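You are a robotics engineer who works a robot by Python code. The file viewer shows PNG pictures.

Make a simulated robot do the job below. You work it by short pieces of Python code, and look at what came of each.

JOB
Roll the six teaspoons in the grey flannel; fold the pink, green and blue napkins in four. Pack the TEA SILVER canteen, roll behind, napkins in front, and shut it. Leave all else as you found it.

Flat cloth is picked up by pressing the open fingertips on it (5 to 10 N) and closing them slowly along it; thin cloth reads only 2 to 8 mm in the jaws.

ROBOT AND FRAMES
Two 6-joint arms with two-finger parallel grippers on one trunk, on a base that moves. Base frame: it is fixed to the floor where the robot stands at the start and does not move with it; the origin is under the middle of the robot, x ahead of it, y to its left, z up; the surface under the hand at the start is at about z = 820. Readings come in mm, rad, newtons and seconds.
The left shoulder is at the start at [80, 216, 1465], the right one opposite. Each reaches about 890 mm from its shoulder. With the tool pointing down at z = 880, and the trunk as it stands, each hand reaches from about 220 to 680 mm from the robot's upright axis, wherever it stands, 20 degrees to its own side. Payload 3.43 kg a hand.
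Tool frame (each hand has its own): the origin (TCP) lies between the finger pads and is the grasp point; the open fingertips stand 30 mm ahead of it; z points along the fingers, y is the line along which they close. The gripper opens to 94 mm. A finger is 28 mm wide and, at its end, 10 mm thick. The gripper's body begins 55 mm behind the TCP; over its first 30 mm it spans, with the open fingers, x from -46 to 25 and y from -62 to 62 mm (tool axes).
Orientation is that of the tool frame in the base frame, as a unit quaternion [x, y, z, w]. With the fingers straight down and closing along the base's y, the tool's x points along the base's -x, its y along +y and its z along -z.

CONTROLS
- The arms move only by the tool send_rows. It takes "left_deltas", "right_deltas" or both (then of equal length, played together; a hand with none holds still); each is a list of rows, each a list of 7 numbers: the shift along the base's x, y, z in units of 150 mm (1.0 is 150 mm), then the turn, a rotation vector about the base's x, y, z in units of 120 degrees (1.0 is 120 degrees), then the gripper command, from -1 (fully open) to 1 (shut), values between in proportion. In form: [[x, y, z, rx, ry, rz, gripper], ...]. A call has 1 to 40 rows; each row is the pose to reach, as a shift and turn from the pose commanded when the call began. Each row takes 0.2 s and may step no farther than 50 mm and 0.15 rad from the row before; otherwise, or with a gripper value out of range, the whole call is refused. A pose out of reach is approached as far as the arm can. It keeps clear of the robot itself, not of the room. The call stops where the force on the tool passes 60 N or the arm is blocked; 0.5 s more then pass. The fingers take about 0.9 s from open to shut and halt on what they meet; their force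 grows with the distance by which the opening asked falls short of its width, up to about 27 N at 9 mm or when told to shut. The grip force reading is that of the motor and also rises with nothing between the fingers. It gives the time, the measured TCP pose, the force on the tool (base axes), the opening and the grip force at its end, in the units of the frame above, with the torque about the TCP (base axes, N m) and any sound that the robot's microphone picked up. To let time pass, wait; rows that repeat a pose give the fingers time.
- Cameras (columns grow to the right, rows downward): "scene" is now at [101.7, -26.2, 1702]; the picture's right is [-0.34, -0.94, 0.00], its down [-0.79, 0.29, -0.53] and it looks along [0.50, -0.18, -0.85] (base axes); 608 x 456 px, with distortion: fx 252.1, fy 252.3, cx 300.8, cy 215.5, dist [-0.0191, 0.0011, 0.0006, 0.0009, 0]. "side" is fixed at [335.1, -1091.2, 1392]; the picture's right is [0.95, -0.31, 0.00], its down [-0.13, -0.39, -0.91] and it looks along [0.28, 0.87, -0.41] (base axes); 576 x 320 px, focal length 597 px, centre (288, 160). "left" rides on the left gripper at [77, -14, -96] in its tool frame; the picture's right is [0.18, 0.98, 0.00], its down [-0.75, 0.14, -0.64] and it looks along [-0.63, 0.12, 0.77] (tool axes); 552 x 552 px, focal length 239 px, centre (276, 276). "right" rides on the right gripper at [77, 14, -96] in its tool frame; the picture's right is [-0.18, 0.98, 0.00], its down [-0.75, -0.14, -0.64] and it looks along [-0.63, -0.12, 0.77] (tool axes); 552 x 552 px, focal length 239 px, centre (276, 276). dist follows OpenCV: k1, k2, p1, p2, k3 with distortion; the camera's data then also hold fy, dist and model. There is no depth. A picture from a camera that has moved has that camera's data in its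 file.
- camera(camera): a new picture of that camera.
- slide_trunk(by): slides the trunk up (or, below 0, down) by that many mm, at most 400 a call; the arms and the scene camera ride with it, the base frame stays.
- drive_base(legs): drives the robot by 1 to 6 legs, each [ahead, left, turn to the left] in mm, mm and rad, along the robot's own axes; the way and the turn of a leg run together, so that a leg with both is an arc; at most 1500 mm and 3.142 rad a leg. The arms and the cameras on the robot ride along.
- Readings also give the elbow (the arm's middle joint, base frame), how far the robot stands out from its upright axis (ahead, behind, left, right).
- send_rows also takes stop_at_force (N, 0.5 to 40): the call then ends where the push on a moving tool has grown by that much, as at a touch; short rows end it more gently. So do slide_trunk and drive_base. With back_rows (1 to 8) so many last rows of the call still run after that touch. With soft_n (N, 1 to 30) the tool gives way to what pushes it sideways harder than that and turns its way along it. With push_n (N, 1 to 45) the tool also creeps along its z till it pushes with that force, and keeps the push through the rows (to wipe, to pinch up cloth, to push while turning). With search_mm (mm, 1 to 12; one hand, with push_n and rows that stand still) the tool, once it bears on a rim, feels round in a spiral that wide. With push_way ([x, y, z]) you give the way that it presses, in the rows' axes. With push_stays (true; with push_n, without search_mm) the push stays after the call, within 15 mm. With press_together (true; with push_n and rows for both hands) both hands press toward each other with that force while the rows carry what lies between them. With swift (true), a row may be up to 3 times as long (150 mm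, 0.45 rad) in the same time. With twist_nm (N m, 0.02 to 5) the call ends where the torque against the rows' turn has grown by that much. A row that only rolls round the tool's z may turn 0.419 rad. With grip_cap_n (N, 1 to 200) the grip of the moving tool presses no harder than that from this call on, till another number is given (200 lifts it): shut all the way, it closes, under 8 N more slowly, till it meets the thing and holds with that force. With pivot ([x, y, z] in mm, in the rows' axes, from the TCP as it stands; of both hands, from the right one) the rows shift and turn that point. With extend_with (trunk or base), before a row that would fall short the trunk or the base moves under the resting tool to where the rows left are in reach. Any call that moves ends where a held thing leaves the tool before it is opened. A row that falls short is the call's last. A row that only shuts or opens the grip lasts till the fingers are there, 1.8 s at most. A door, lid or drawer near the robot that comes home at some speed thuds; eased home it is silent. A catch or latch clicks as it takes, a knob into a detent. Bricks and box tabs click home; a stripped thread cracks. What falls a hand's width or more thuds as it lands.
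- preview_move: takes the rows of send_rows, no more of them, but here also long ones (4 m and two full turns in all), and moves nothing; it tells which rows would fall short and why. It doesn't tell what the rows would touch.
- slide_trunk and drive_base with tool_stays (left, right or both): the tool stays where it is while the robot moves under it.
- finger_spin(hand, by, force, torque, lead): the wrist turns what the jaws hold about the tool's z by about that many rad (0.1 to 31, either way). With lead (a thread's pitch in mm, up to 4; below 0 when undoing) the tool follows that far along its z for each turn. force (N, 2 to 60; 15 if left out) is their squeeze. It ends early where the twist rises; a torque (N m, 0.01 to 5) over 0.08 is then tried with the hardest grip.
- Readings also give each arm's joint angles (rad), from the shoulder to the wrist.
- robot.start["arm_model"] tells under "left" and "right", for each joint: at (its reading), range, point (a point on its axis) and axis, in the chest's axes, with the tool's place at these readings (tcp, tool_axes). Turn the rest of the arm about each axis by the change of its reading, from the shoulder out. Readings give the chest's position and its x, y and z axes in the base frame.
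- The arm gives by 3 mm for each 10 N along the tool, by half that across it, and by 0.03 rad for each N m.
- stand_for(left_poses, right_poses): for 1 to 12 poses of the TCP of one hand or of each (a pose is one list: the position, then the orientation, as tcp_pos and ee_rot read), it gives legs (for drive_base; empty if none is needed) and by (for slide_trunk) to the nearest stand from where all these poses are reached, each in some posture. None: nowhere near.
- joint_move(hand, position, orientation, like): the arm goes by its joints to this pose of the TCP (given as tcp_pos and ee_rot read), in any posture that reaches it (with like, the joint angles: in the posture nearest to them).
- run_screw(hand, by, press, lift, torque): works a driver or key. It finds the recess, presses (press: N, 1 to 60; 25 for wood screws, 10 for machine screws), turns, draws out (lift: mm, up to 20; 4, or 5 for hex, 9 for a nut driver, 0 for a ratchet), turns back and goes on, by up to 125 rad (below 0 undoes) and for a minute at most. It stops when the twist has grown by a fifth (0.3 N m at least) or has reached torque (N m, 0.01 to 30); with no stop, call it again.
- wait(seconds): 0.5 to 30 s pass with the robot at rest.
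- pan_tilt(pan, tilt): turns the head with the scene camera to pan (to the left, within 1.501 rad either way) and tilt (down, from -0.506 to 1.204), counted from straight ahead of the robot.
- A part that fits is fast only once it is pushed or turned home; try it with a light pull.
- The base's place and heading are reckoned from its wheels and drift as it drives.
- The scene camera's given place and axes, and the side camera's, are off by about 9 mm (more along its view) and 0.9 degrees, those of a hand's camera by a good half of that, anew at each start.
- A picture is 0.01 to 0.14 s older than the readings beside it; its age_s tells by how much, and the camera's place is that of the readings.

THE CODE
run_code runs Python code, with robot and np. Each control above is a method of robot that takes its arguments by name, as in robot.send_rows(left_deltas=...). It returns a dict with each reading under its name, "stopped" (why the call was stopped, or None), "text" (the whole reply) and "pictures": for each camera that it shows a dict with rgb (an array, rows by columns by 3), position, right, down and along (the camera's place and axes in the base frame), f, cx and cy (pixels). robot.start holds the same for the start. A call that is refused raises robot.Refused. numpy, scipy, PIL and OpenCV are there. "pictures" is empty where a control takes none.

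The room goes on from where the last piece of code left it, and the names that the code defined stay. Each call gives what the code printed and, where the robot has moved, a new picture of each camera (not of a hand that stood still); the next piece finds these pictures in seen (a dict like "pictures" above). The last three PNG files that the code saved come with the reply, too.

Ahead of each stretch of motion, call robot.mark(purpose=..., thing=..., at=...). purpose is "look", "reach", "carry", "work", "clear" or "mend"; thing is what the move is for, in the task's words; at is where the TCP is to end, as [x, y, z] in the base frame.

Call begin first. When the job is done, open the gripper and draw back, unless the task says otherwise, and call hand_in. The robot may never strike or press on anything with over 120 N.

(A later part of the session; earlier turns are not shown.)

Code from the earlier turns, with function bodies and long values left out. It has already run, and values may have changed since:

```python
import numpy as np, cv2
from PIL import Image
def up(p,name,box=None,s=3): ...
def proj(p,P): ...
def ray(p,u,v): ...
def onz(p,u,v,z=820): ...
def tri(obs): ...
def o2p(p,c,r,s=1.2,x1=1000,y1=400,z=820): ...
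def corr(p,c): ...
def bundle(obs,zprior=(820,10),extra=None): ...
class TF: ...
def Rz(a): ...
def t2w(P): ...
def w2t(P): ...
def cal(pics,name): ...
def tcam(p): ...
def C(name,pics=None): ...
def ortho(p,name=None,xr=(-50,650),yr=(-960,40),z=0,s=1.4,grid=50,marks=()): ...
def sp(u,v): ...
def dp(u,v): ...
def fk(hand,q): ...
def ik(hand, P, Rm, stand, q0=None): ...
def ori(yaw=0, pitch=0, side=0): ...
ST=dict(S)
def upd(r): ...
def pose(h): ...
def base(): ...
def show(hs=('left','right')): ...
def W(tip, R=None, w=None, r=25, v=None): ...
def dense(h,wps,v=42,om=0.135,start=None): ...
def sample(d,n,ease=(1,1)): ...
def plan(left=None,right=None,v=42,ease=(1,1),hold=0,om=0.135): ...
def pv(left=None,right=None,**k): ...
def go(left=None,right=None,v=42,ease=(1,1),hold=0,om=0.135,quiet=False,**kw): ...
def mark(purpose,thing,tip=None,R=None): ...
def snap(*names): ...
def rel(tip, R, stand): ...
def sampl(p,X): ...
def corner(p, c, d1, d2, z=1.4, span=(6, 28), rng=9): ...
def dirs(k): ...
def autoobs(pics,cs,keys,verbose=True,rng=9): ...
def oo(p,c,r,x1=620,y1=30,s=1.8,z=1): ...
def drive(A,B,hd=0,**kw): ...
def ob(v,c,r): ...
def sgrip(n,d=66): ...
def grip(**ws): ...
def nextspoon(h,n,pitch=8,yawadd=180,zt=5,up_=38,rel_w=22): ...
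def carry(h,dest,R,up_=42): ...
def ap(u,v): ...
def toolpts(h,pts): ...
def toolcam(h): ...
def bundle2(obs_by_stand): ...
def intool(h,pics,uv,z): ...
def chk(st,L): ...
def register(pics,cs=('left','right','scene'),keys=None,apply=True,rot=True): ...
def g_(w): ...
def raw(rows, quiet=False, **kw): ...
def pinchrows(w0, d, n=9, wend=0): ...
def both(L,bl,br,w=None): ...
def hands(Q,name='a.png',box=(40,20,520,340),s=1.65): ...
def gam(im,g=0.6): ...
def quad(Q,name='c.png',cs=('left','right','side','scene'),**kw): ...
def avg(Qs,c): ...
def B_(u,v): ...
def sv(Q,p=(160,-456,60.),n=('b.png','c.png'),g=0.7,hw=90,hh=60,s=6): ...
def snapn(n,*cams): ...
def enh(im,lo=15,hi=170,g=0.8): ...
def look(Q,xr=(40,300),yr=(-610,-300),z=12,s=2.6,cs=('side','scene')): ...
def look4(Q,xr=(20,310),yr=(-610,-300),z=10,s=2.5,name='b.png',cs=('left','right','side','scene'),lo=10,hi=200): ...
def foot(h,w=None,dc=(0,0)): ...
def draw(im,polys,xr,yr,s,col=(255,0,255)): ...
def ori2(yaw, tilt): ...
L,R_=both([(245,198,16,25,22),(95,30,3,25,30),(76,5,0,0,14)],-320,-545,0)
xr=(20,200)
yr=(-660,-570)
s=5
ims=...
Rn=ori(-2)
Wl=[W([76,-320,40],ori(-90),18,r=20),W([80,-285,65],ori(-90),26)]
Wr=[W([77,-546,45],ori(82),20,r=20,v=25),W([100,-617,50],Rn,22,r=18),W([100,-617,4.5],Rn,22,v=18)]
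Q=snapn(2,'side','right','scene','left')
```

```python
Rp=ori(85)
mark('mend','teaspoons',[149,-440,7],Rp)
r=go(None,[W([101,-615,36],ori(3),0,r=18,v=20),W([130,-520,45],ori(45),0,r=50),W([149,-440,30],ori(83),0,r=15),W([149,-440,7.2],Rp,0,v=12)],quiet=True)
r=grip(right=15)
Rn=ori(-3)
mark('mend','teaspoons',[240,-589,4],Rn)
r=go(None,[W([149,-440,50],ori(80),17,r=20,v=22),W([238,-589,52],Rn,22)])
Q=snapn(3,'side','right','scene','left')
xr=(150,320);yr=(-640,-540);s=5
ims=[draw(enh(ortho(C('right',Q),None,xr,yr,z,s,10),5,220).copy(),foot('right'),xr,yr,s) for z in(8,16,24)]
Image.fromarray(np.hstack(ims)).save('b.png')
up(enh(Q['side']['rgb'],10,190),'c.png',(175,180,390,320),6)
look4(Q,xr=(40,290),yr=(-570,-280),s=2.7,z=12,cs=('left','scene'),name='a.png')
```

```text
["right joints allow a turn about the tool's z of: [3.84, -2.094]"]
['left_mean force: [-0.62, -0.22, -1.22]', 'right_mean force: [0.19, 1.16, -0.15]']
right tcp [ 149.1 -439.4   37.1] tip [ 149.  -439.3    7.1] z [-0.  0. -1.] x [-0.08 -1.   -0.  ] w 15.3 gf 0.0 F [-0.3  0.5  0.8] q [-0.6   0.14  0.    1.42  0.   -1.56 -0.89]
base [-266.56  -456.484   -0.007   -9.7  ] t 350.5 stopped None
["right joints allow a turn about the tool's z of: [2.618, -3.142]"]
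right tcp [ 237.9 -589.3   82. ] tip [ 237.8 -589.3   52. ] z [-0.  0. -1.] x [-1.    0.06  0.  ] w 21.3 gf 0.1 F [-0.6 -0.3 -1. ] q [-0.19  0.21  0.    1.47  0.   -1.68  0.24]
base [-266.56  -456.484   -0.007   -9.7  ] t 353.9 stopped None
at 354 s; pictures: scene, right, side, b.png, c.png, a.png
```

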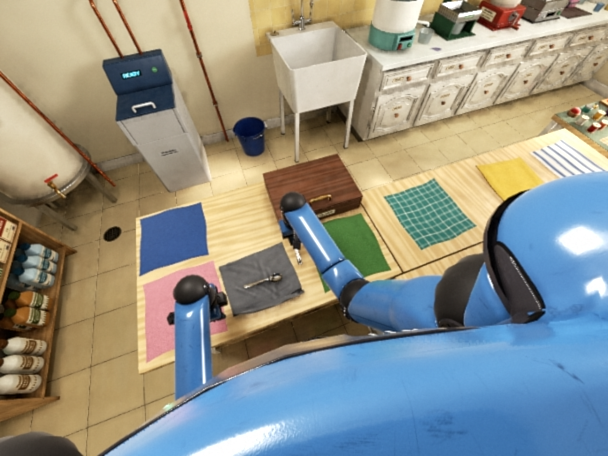

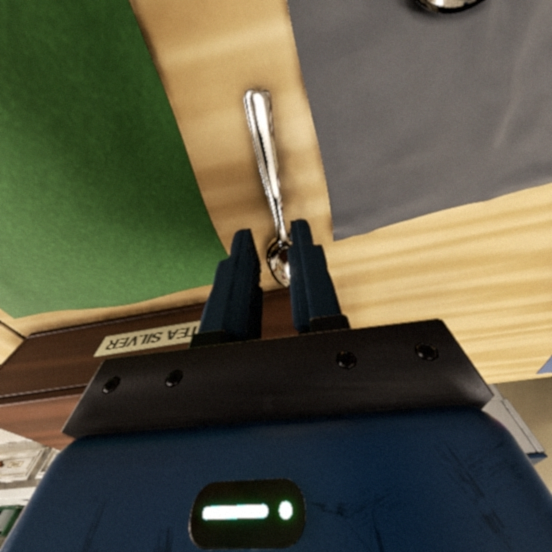

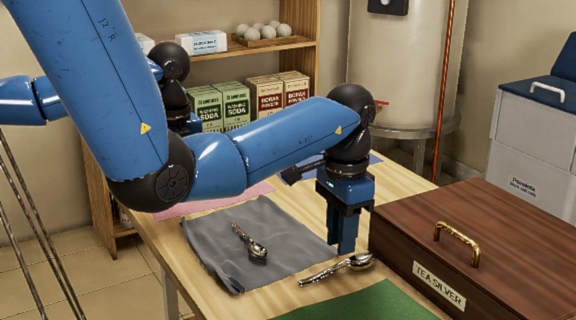

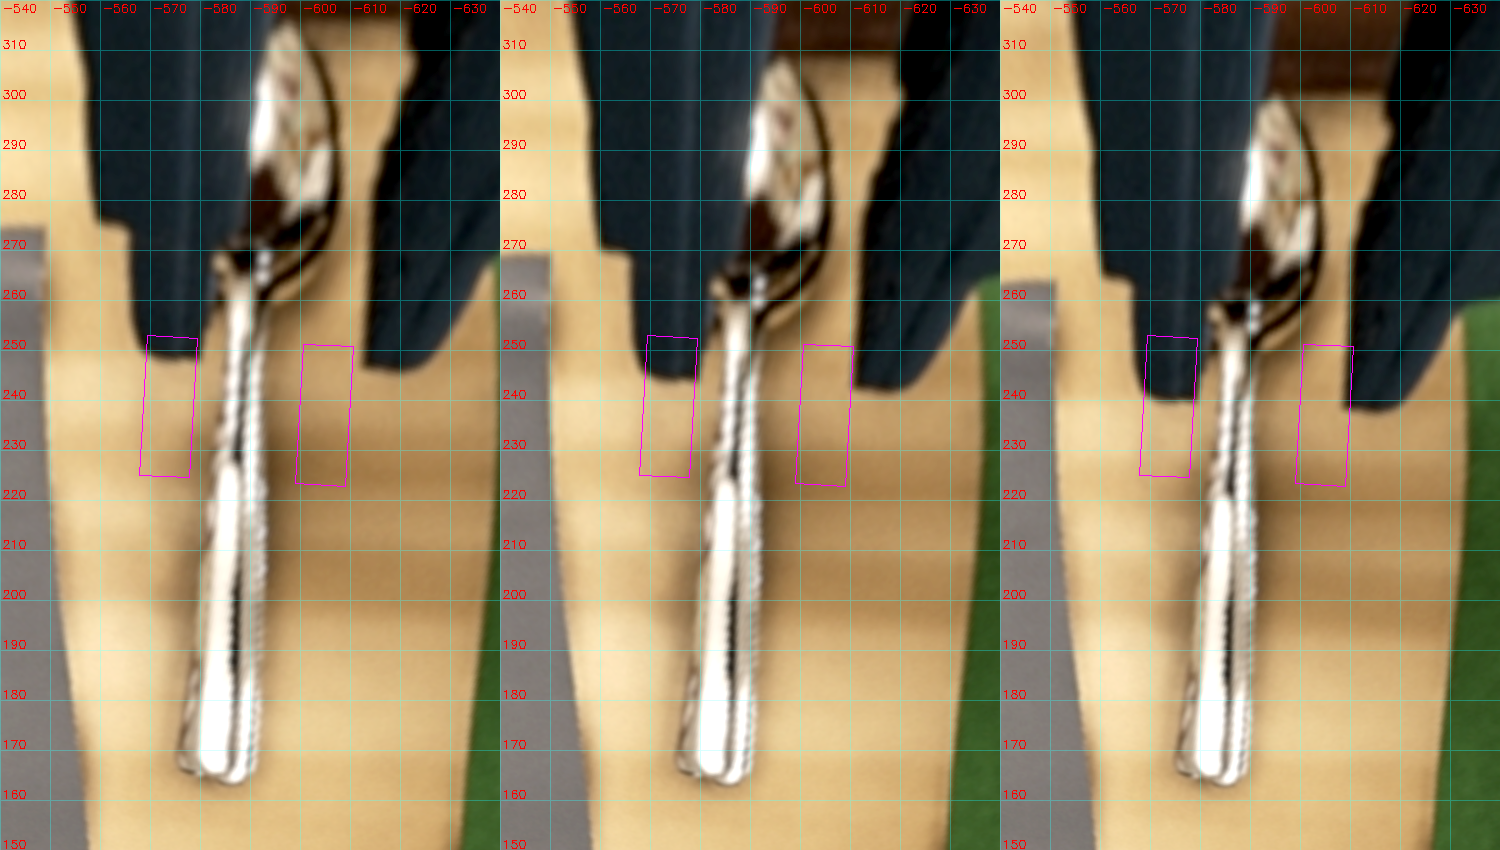

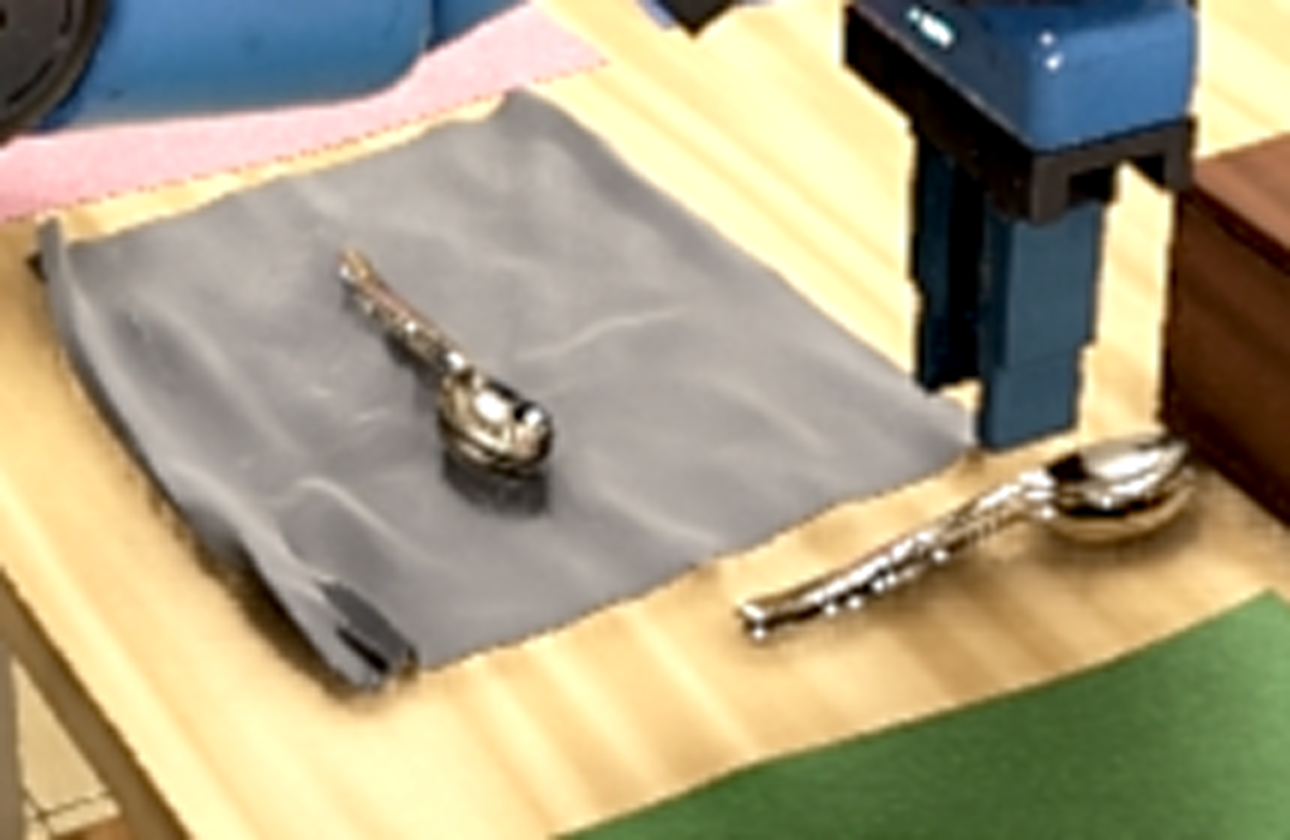

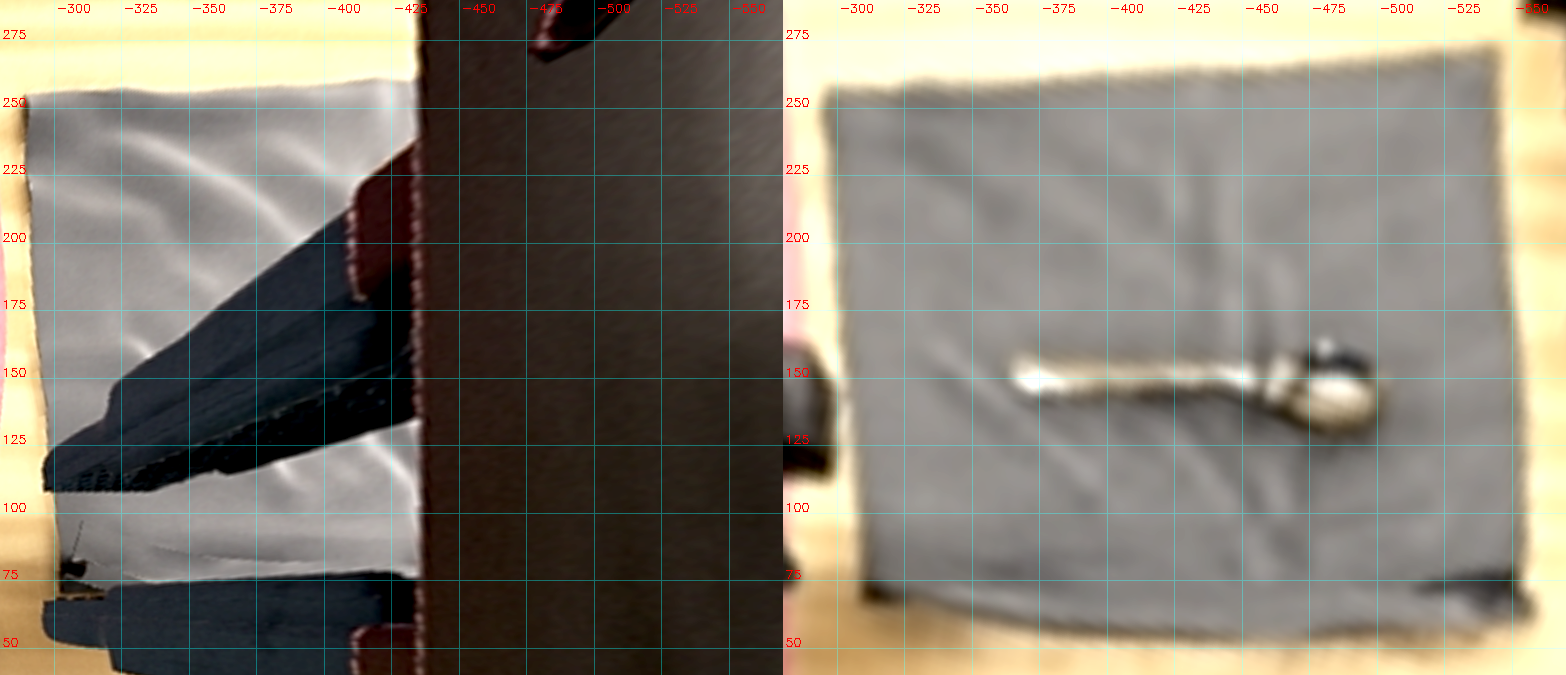

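```python
Rn=ori(-4)
r=go(None,[W([238,-587.5,4.5],Rn,22,v=18)],quiet=True)
r=grip(right=0)
Rp=ori(87)
if ST['right_width']>3:
    mark('mend','teaspoons',[128,-409,7],Rp)
    r=go(None,[W([236,-585,42],ori(2),0,r=18,v=20),W([170,-490,56],ori(45),0,r=50),W([128,-409,42],ori(86),0,r=15),W([128,-409,6.8],Rp,0,v=12)])
Q=snapn(2,'side','right','scene','left')
up(enh(Q['side']['rgb'],10,190),'c.png',(175,180,390,320),6)
up(enh(Q['right']['rgb'],5,220),'a.png',(130,0,420,340),3)
```

```text
["right joints allow a turn about the tool's z of: [2.618, -3.142]"]
['left_mean force: [-0.62, -0.31, -1.29]', 'right_mean force: [1.5, -0.42, 1.48]']
right tcp [ 238.  -587.4   34.1] tip [ 237.9 -587.4    4.1] z [-0. -0. -1.] x [-1.    0.07  0.  ] w 5.5 gf 26.9 F [ 1.5 -0.6  1.6] q [-0.19  0.22  0.    1.3   0.   -1.53  0.26]
base [-266.56  -456.484   -0.007   -9.7  ] t 356.2 stopped None
["right joints allow a turn about the tool's z of: [3.84, -2.094]"]
right tcp [ 128.5 -408.7   36.9] tip [ 128.5 -408.8    6.9] z [-0. -0. -1.] x [-0.05 -1.    0.  ] w 5.5 gf 27.4 F [ 0.2 -0.8  0.4] q [-0.69  0.15  0.    1.41 -0.   -1.56 -0.83]
base [-266.56  -456.484   -0.007   -9.7  ] t 359.9 stopped None
at 360 s; pictures: scene, right, side, c.png, a.png
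```

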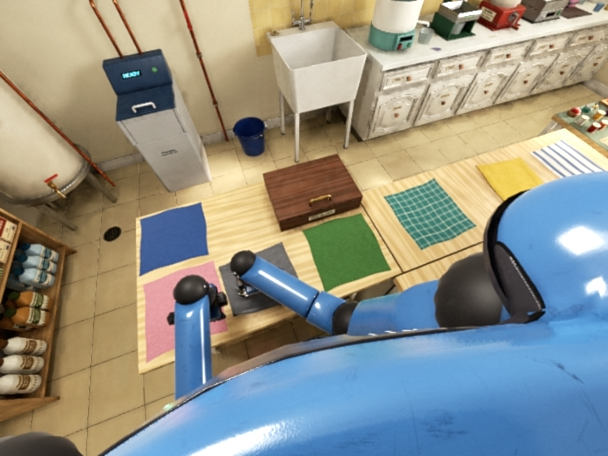

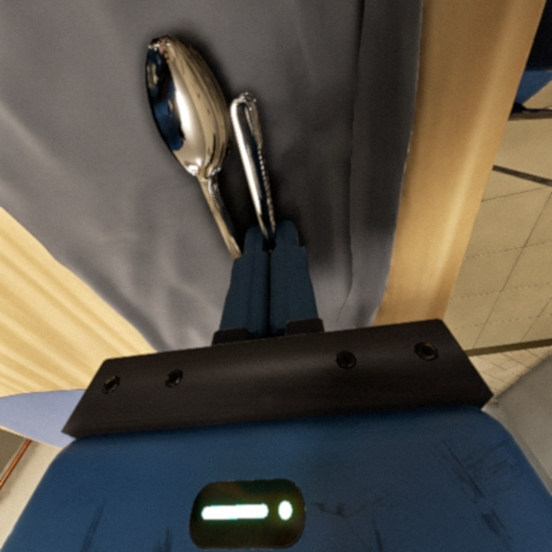

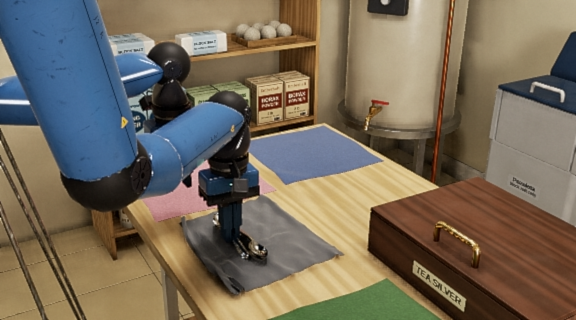

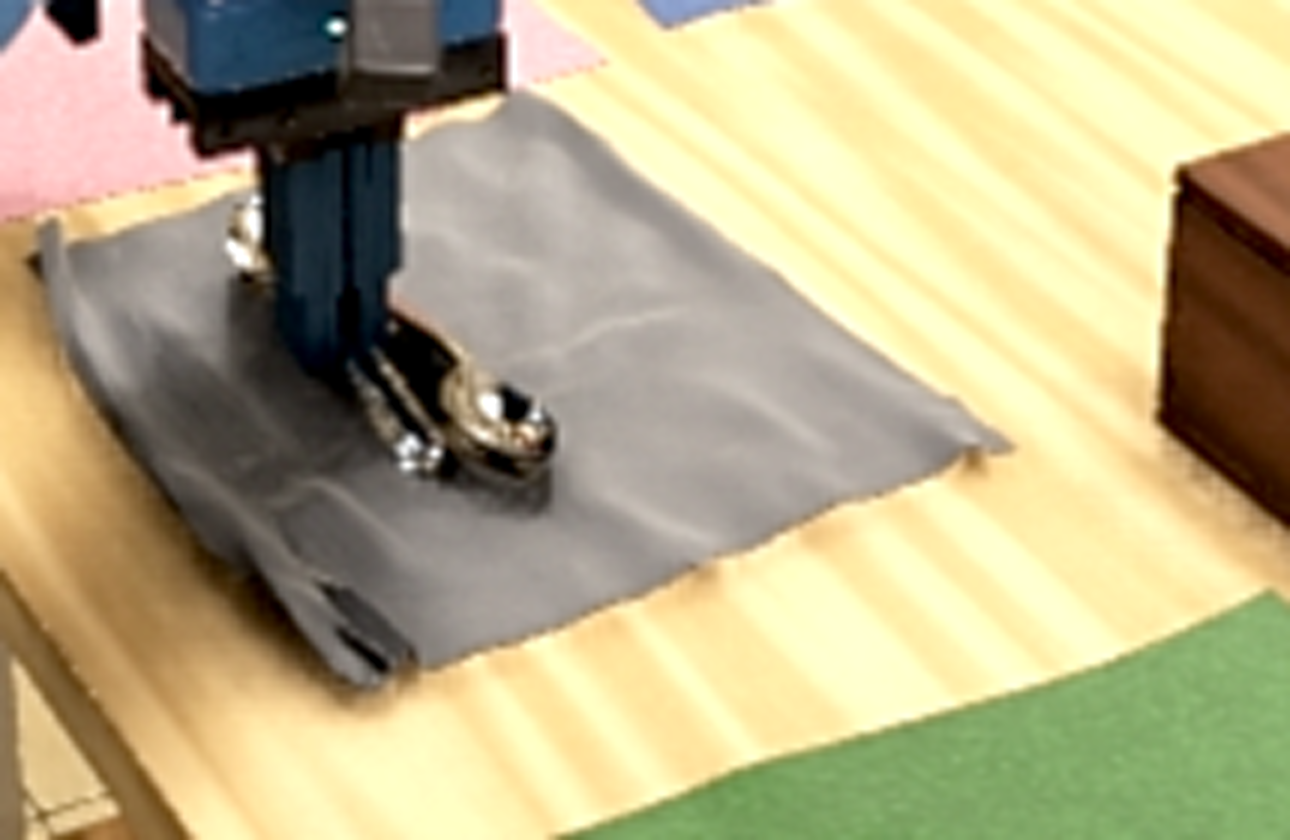

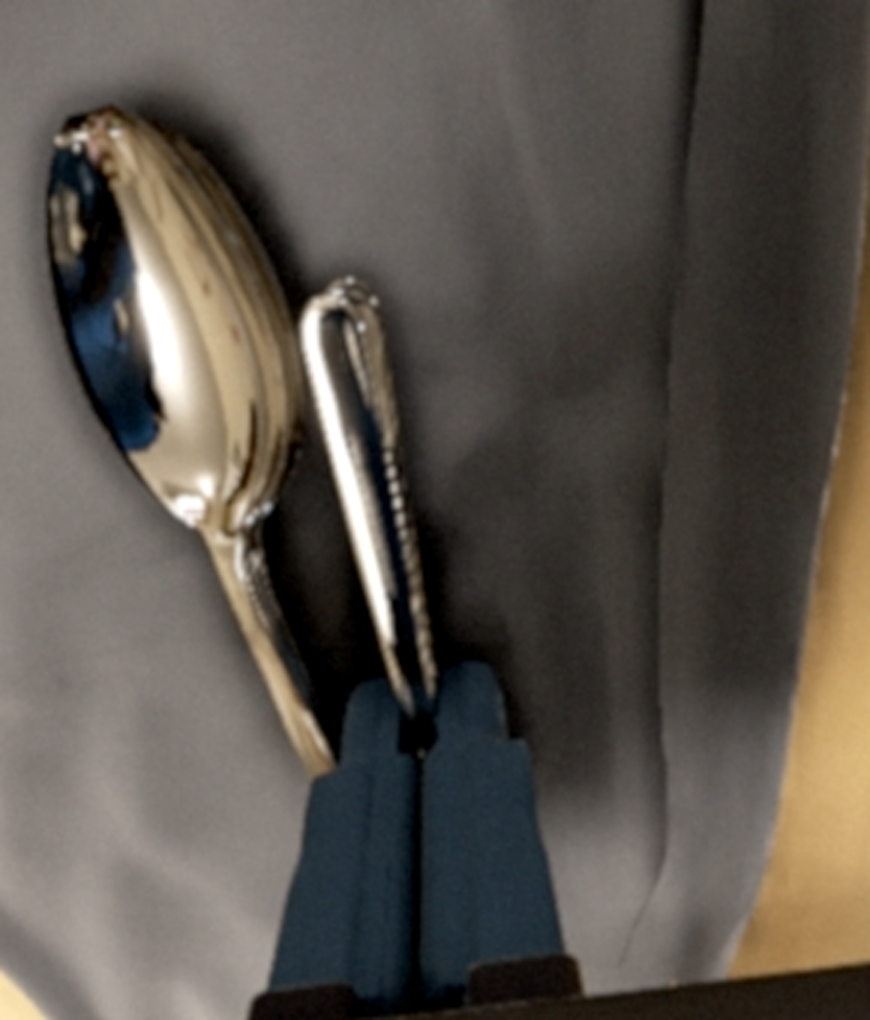

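```python
r=grip(right=12)
Rl=ori(-90);Rr=ori(90)
mark('reach','grey flannel',[70,-540,4],Rr)
r=go([W([74,-318,45],Rl,30)],[W([128,-410,52],ori(87),12,r=20,v=22),W([72,-538,45],Rr,32)])
Q=snapn(3,'side','right','scene','left')
look4(Q,xr=(40,290),yr=(-580,-280),s=2.6,z=10)
up(enh(Q['side']['rgb'],10,190),'c.png',(175,180,390,320),6)
hands(Q,box=(150,120,400,340),s=3.2)
```

```text
['left_mean force: [-0.64, -0.3, -1.3]', 'right_mean force: [0.19, -0.52, 0.86]']
right tcp [ 128.8 -408.8   36.8] tip [ 128.8 -408.9    6.8] z [-0. -0. -1.] x [-0.05 -1.    0.  ] w 11.7 gf 0.2 F [ 0.3 -0.5  1.1] q [-0.69  0.15  0.    1.41 -0.   -1.56 -0.83]
base [-266.56  -456.484   -0.007   -9.7  ] t 360.8 stopped None
["left joints allow a turn about the tool's z of: [1.745, -4.189]", "right joints allow a turn about the tool's z of: [4.014, -1.745]"]
left tcp [  73.7 -317.5   75.1] tip [  73.7 -317.5   45.1] z [ 0.  0. -1.] x [0. 1. 0.] w 29.1 gf 0.1 F [ 0.8 -0.4 -0.2] q [-0.3  -0.24  0.    1.94  0.   -1.7  -1.27]
right tcp [  71.7 -538.3   75.4] tip [  71.7 -538.2   45.4] z [ 0.    0.01 -1.  ] x [ 0.   -1.   -0.01] w 32.5 gf 0.0 F [1.8 0.7 0.3] q [-0.47 -0.19  0.    1.9   0.   -1.71 -1.11]
base [-266.56  -456.484   -0.007   -9.7  ] t 363.1 stopped None
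at 363 s; pictures: scene, right, left, side, b.png, c.png, a.png
```

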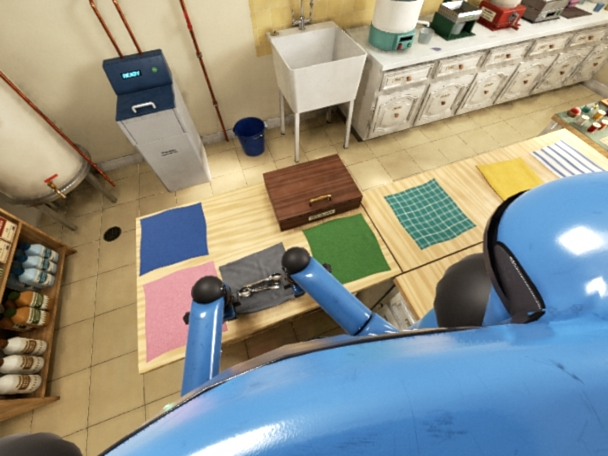

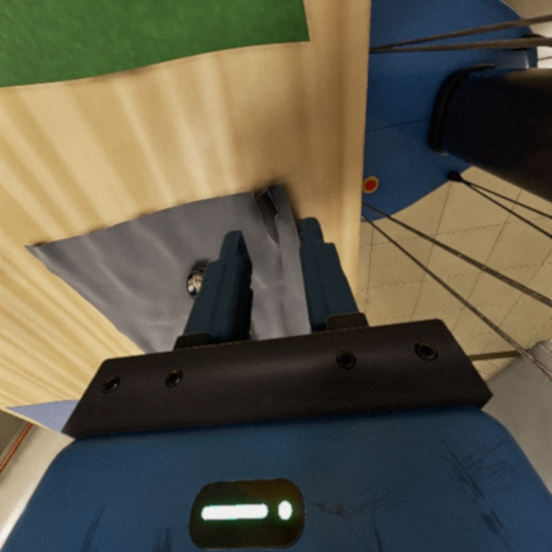

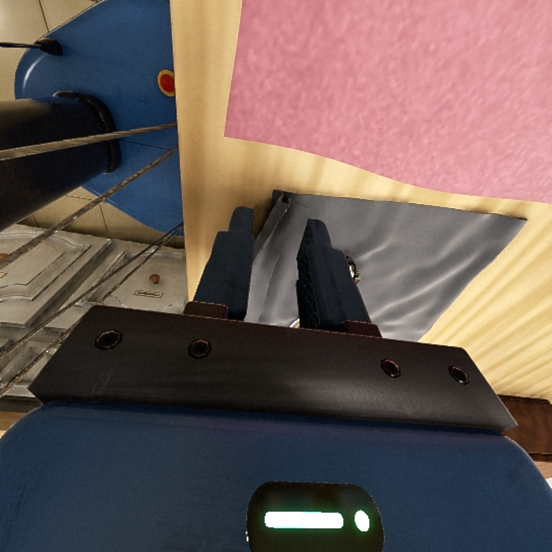

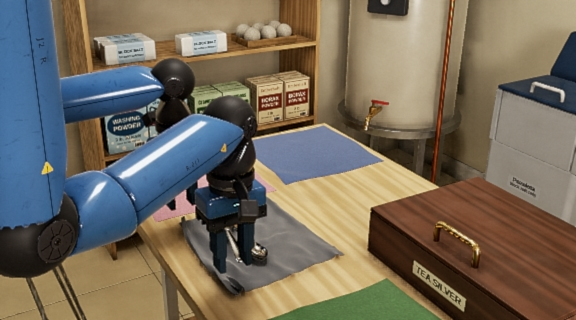

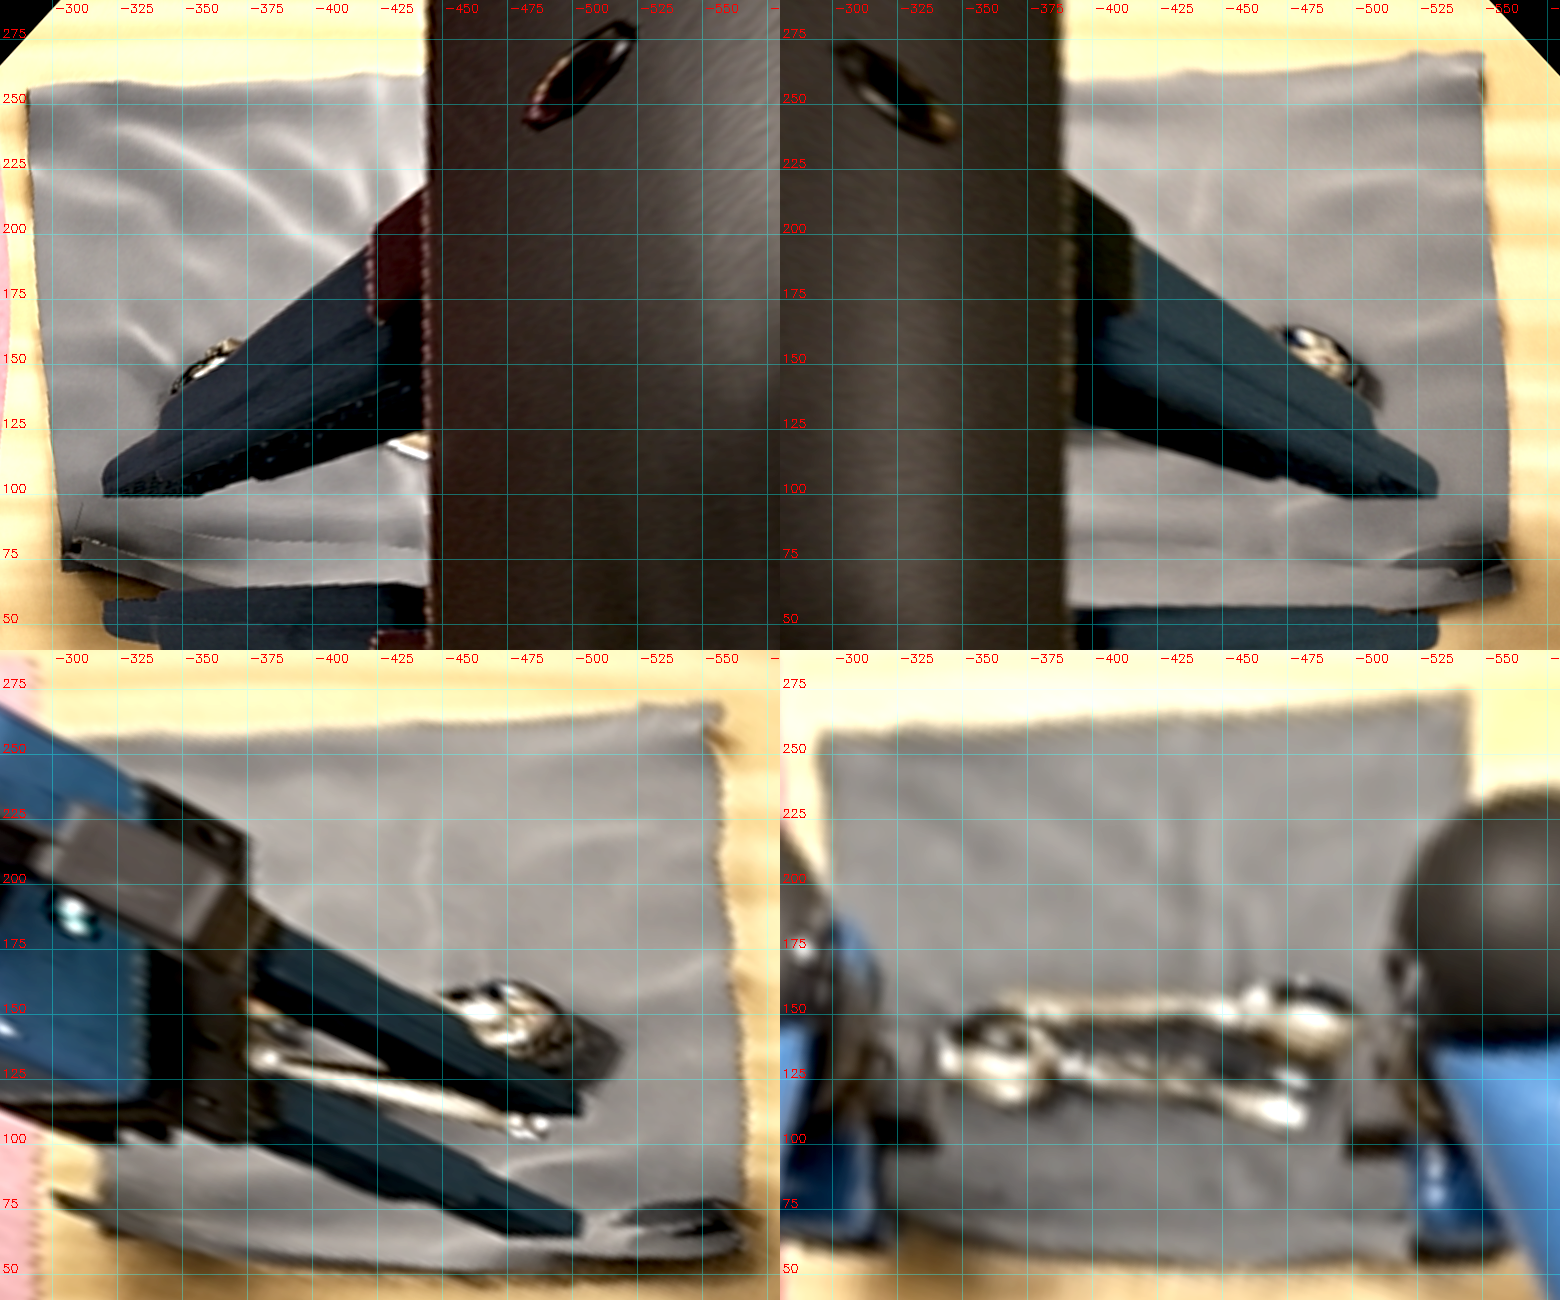

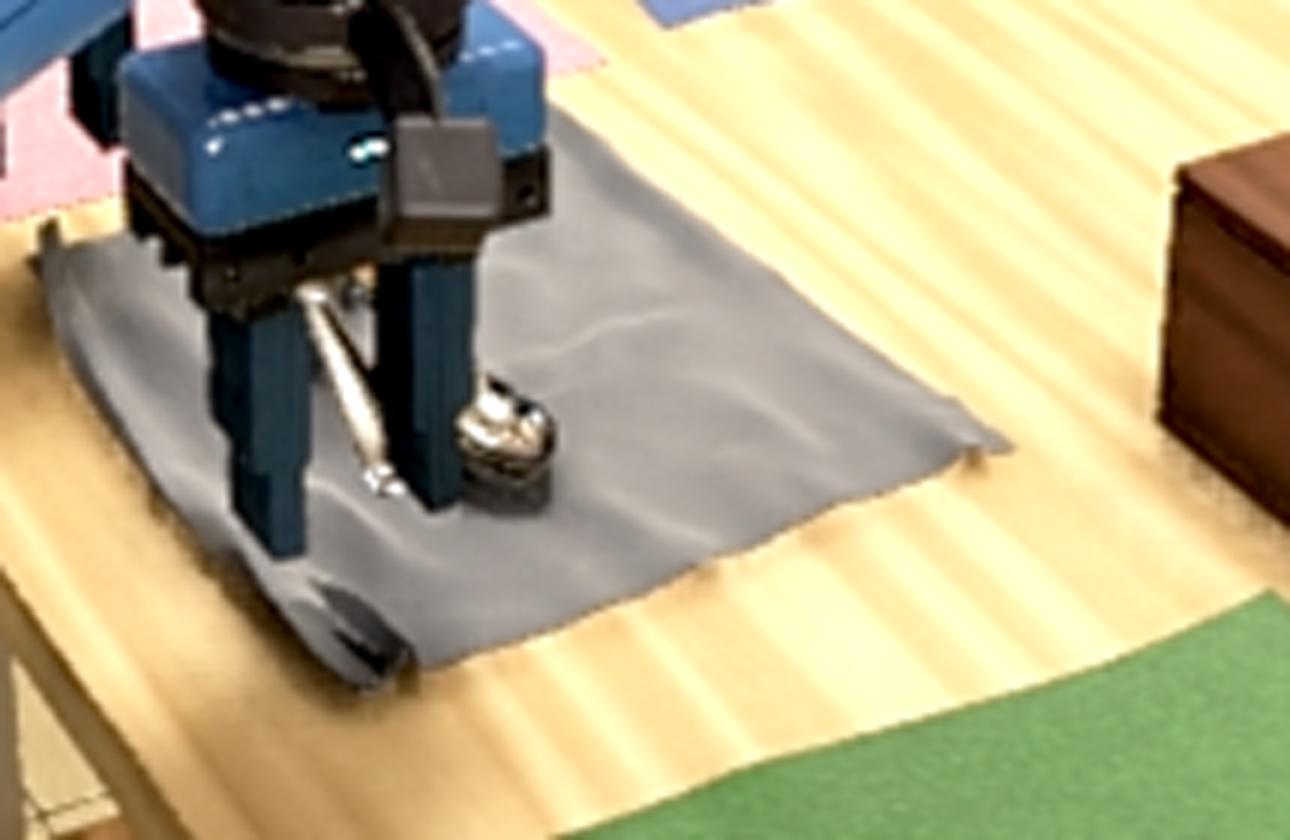

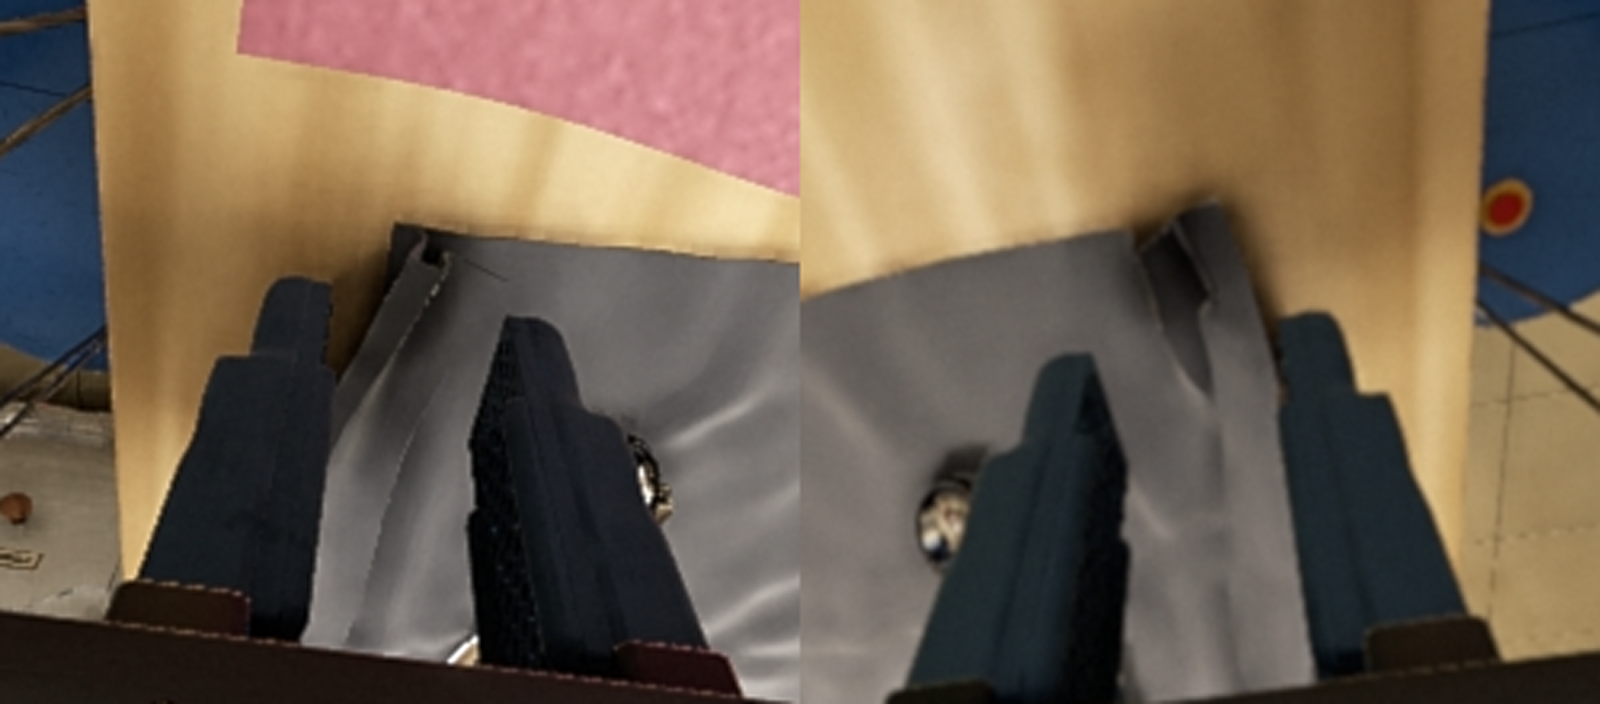

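```python
show()
Q=snapn(3,'scene','side','left','right')
look(Q,(0,330),(-620,-240),0,3)
```

```text
left tcp [  73.7 -317.5   75.1] tip [  73.7 -317.5   45.1] z [ 0.  0. -1.] x [0. 1. 0.] w 29.1 gf 0.1 F [ 0.8 -0.4 -0.2] q [-0.3  -0.24  0.    1.94  0.   -1.7  -1.27]
right tcp [  71.7 -538.3   75.4] tip [  71.7 -538.2   45.4] z [ 0.    0.01 -1.  ] x [ 0.   -1.   -0.01] w 32.5 gf 0.0 F [1.8 0.7 0.3] q [-0.47 -0.19  0.    1.9   0.   -1.71 -1.11]
base [-266.56  -456.484   -0.007   -9.7  ] t 363.1 stopped None
at 363 s; pictures: none, as the robot has not moved
```

View /tmp/b.png

```text
The path /tmp/b.png does not exist. Please provide a valid path.
```

```python
import os;print(os.getcwd())
hands(Q,'a.png')
look4(Q,(30,310),(-600,-260),3,2.4,'b.png')
up(Q['side']['rgb'],'c.png',None,2)
```

```text
/workdir/runs/start0
at 363 s; pictures: a.png, b.png, c.png
```

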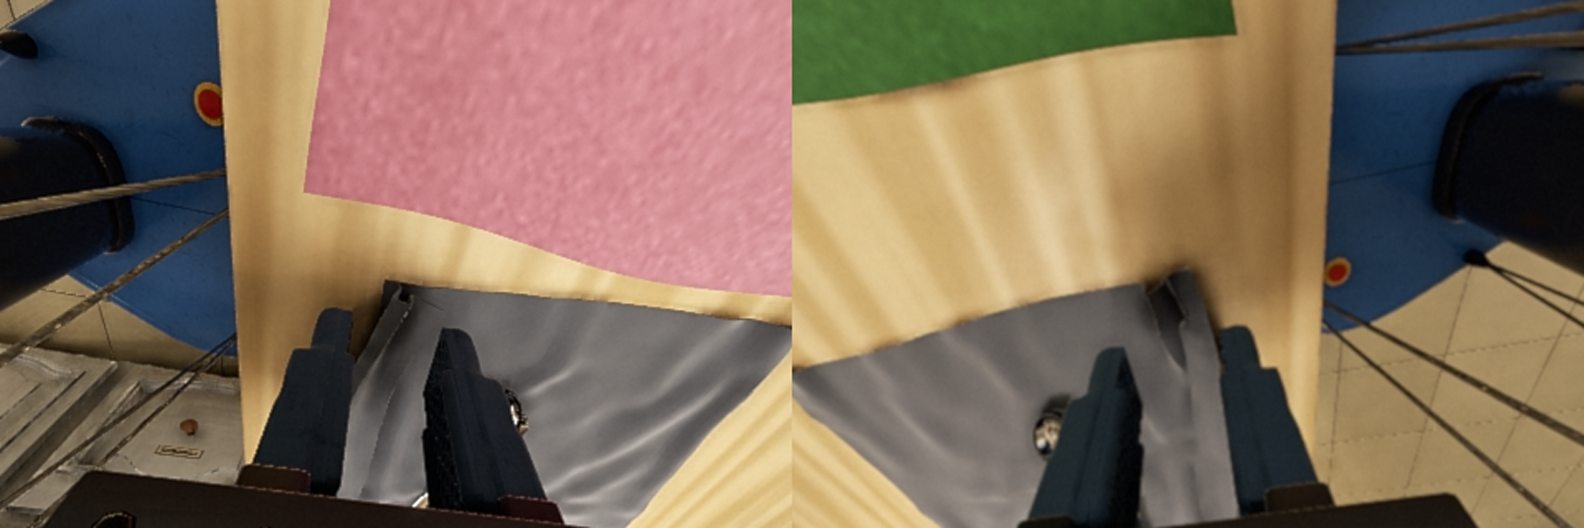

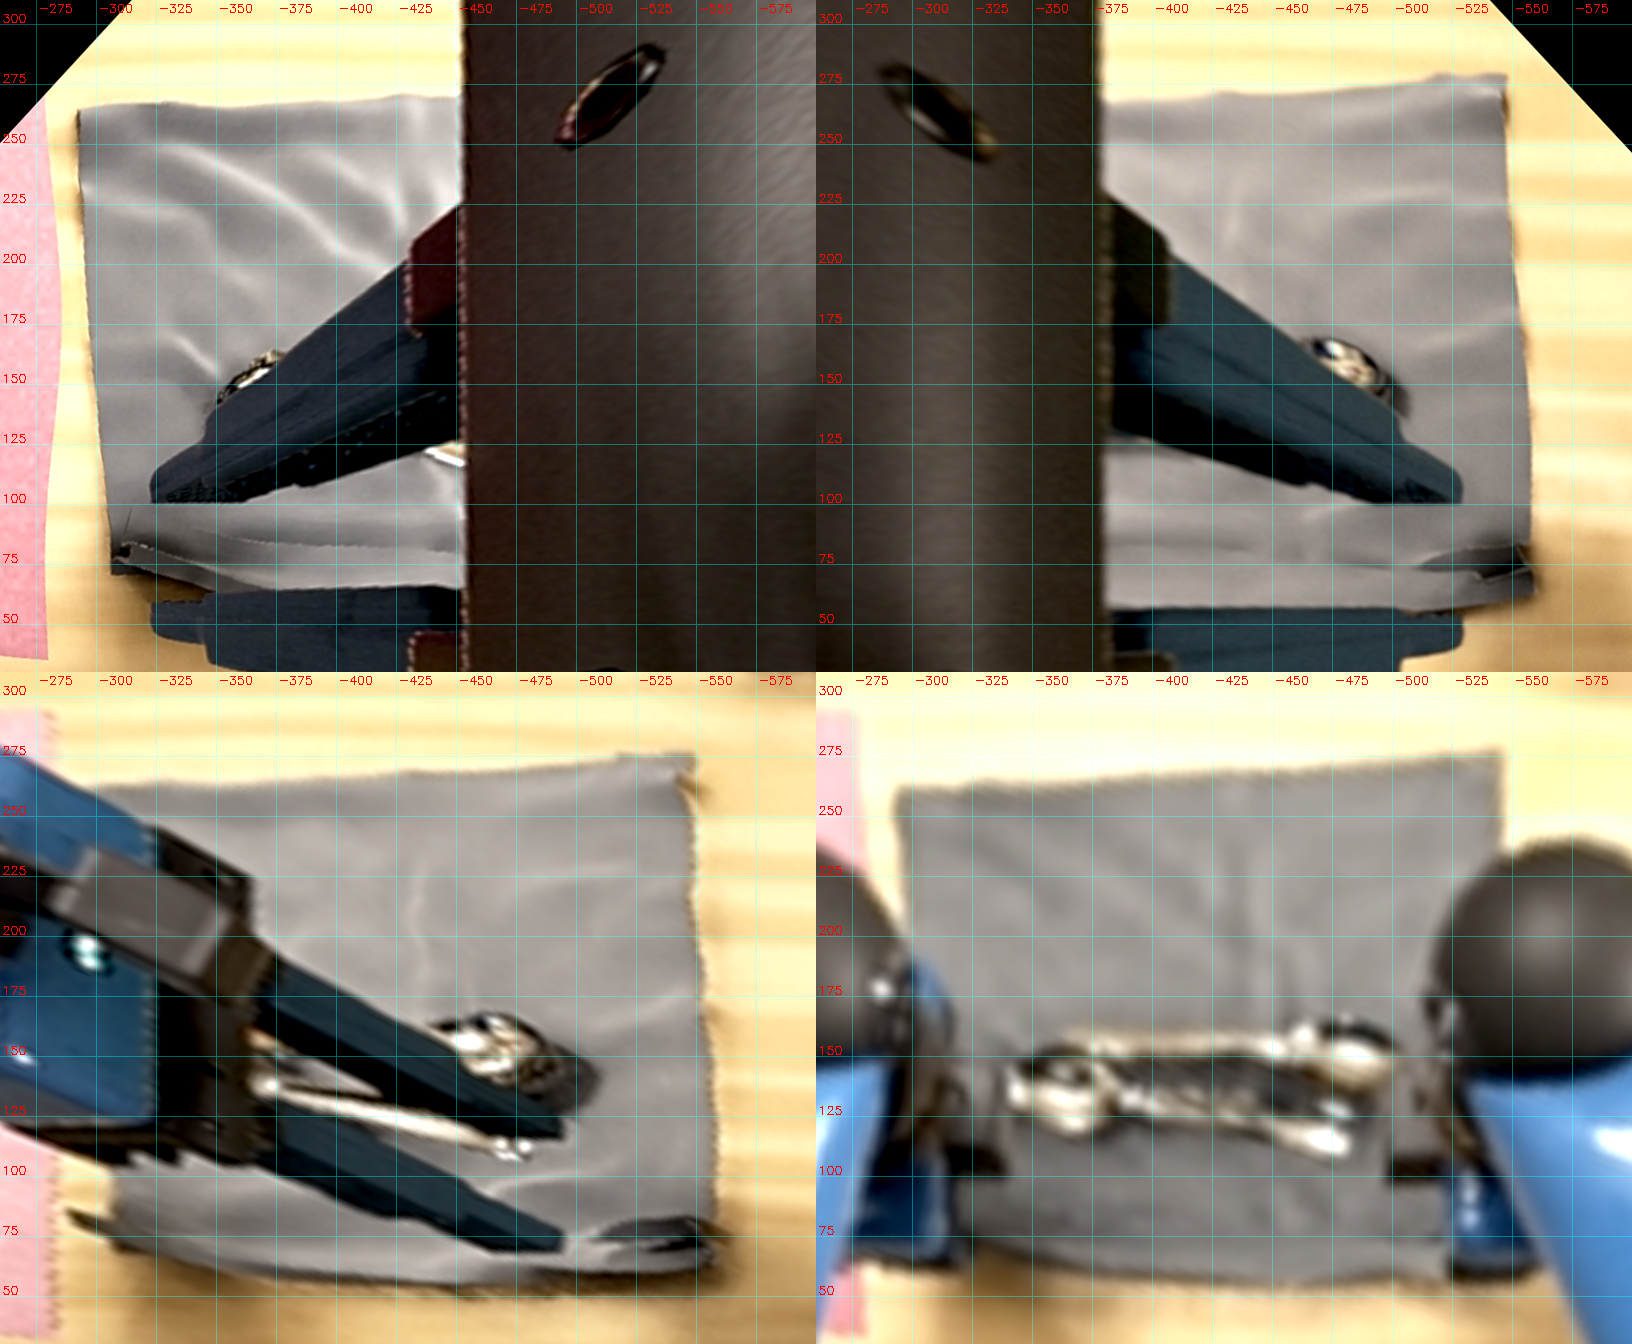

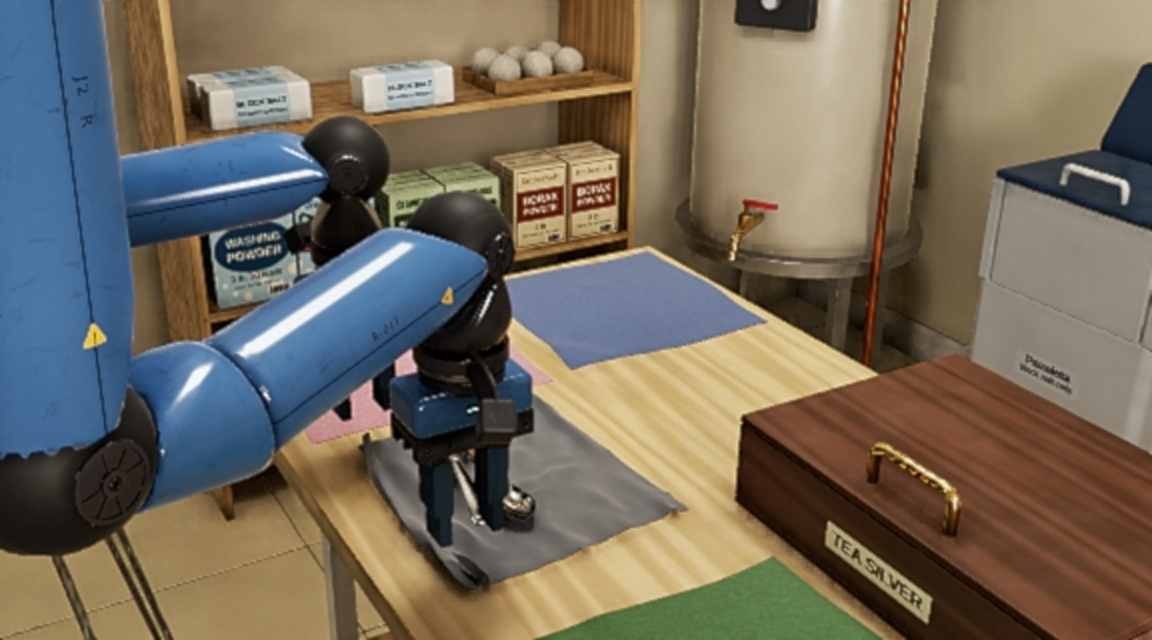

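```python
mark('reach','grey flannel',(74,-318,3.8),ori(-90))
go([W([73.5,-318,3.8],ori(-90))],[W([70,-540,3.8],ori(90))],v=22)
grip(left=0,right=0)
Q=snapn(2,'scene','side','left','right')
hands(Q,'a.png')
```

```text
["left joints allow a turn about the tool's z of: [1.745, -4.189]", "right joints allow a turn about the tool's z of: [4.014, -1.92]"]
left tcp [  73.5 -318.2   33.4] tip [  73.4 -318.2    3.4] z [-0.  0. -1.] x [0. 1. 0.] w 29.1 gf 0.1 F [-0.4 -0.9  1.3] q [-0.3  -0.23  0.    1.8   0.   -1.58 -1.27]
right tcp [  70.2 -539.7   33.1] tip [  70.1 -539.7    3.1] z [-0. -0. -1.] x [-0. -1.  0.] w 32.5 gf 0.0 F [ 1.2 -1.2  0.6] q [-0.47 -0.18  0.    1.76 -0.   -1.58 -1.1 ]
base [-266.56  -456.484   -0.007   -9.7  ] t 364.0 stopped None
['left_mean force: [-0.48, -0.63, 1.49]', 'right_mean force: [1.75, -0.7, 0.04]']
left tcp [  73.3 -318.2   33.7] tip [  73.3 -318.2    3.7] z [ 0.  0. -1.] x [0. 1. 0.] w 2.1 gf 27.3 F [-0.7 -0.4  1.7] q [-0.3  -0.23  0.    1.81  0.   -1.58 -1.27]
right tcp [  70.  -539.5   33.3] tip [  69.9 -539.6    3.3] z [-0. -0. -1.] x [-0. -1.  0.] w 2.9 gf 26.7 F [ 1.8 -0.9  0.4] q [-0.47 -0.18  0.    1.77  0.   -1.58 -1.1 ]
base [-266.56  -456.484   -0.007   -9.7  ] t 365.0 stopped None
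at 365 s; pictures: scene, right, left, side, a.png
```

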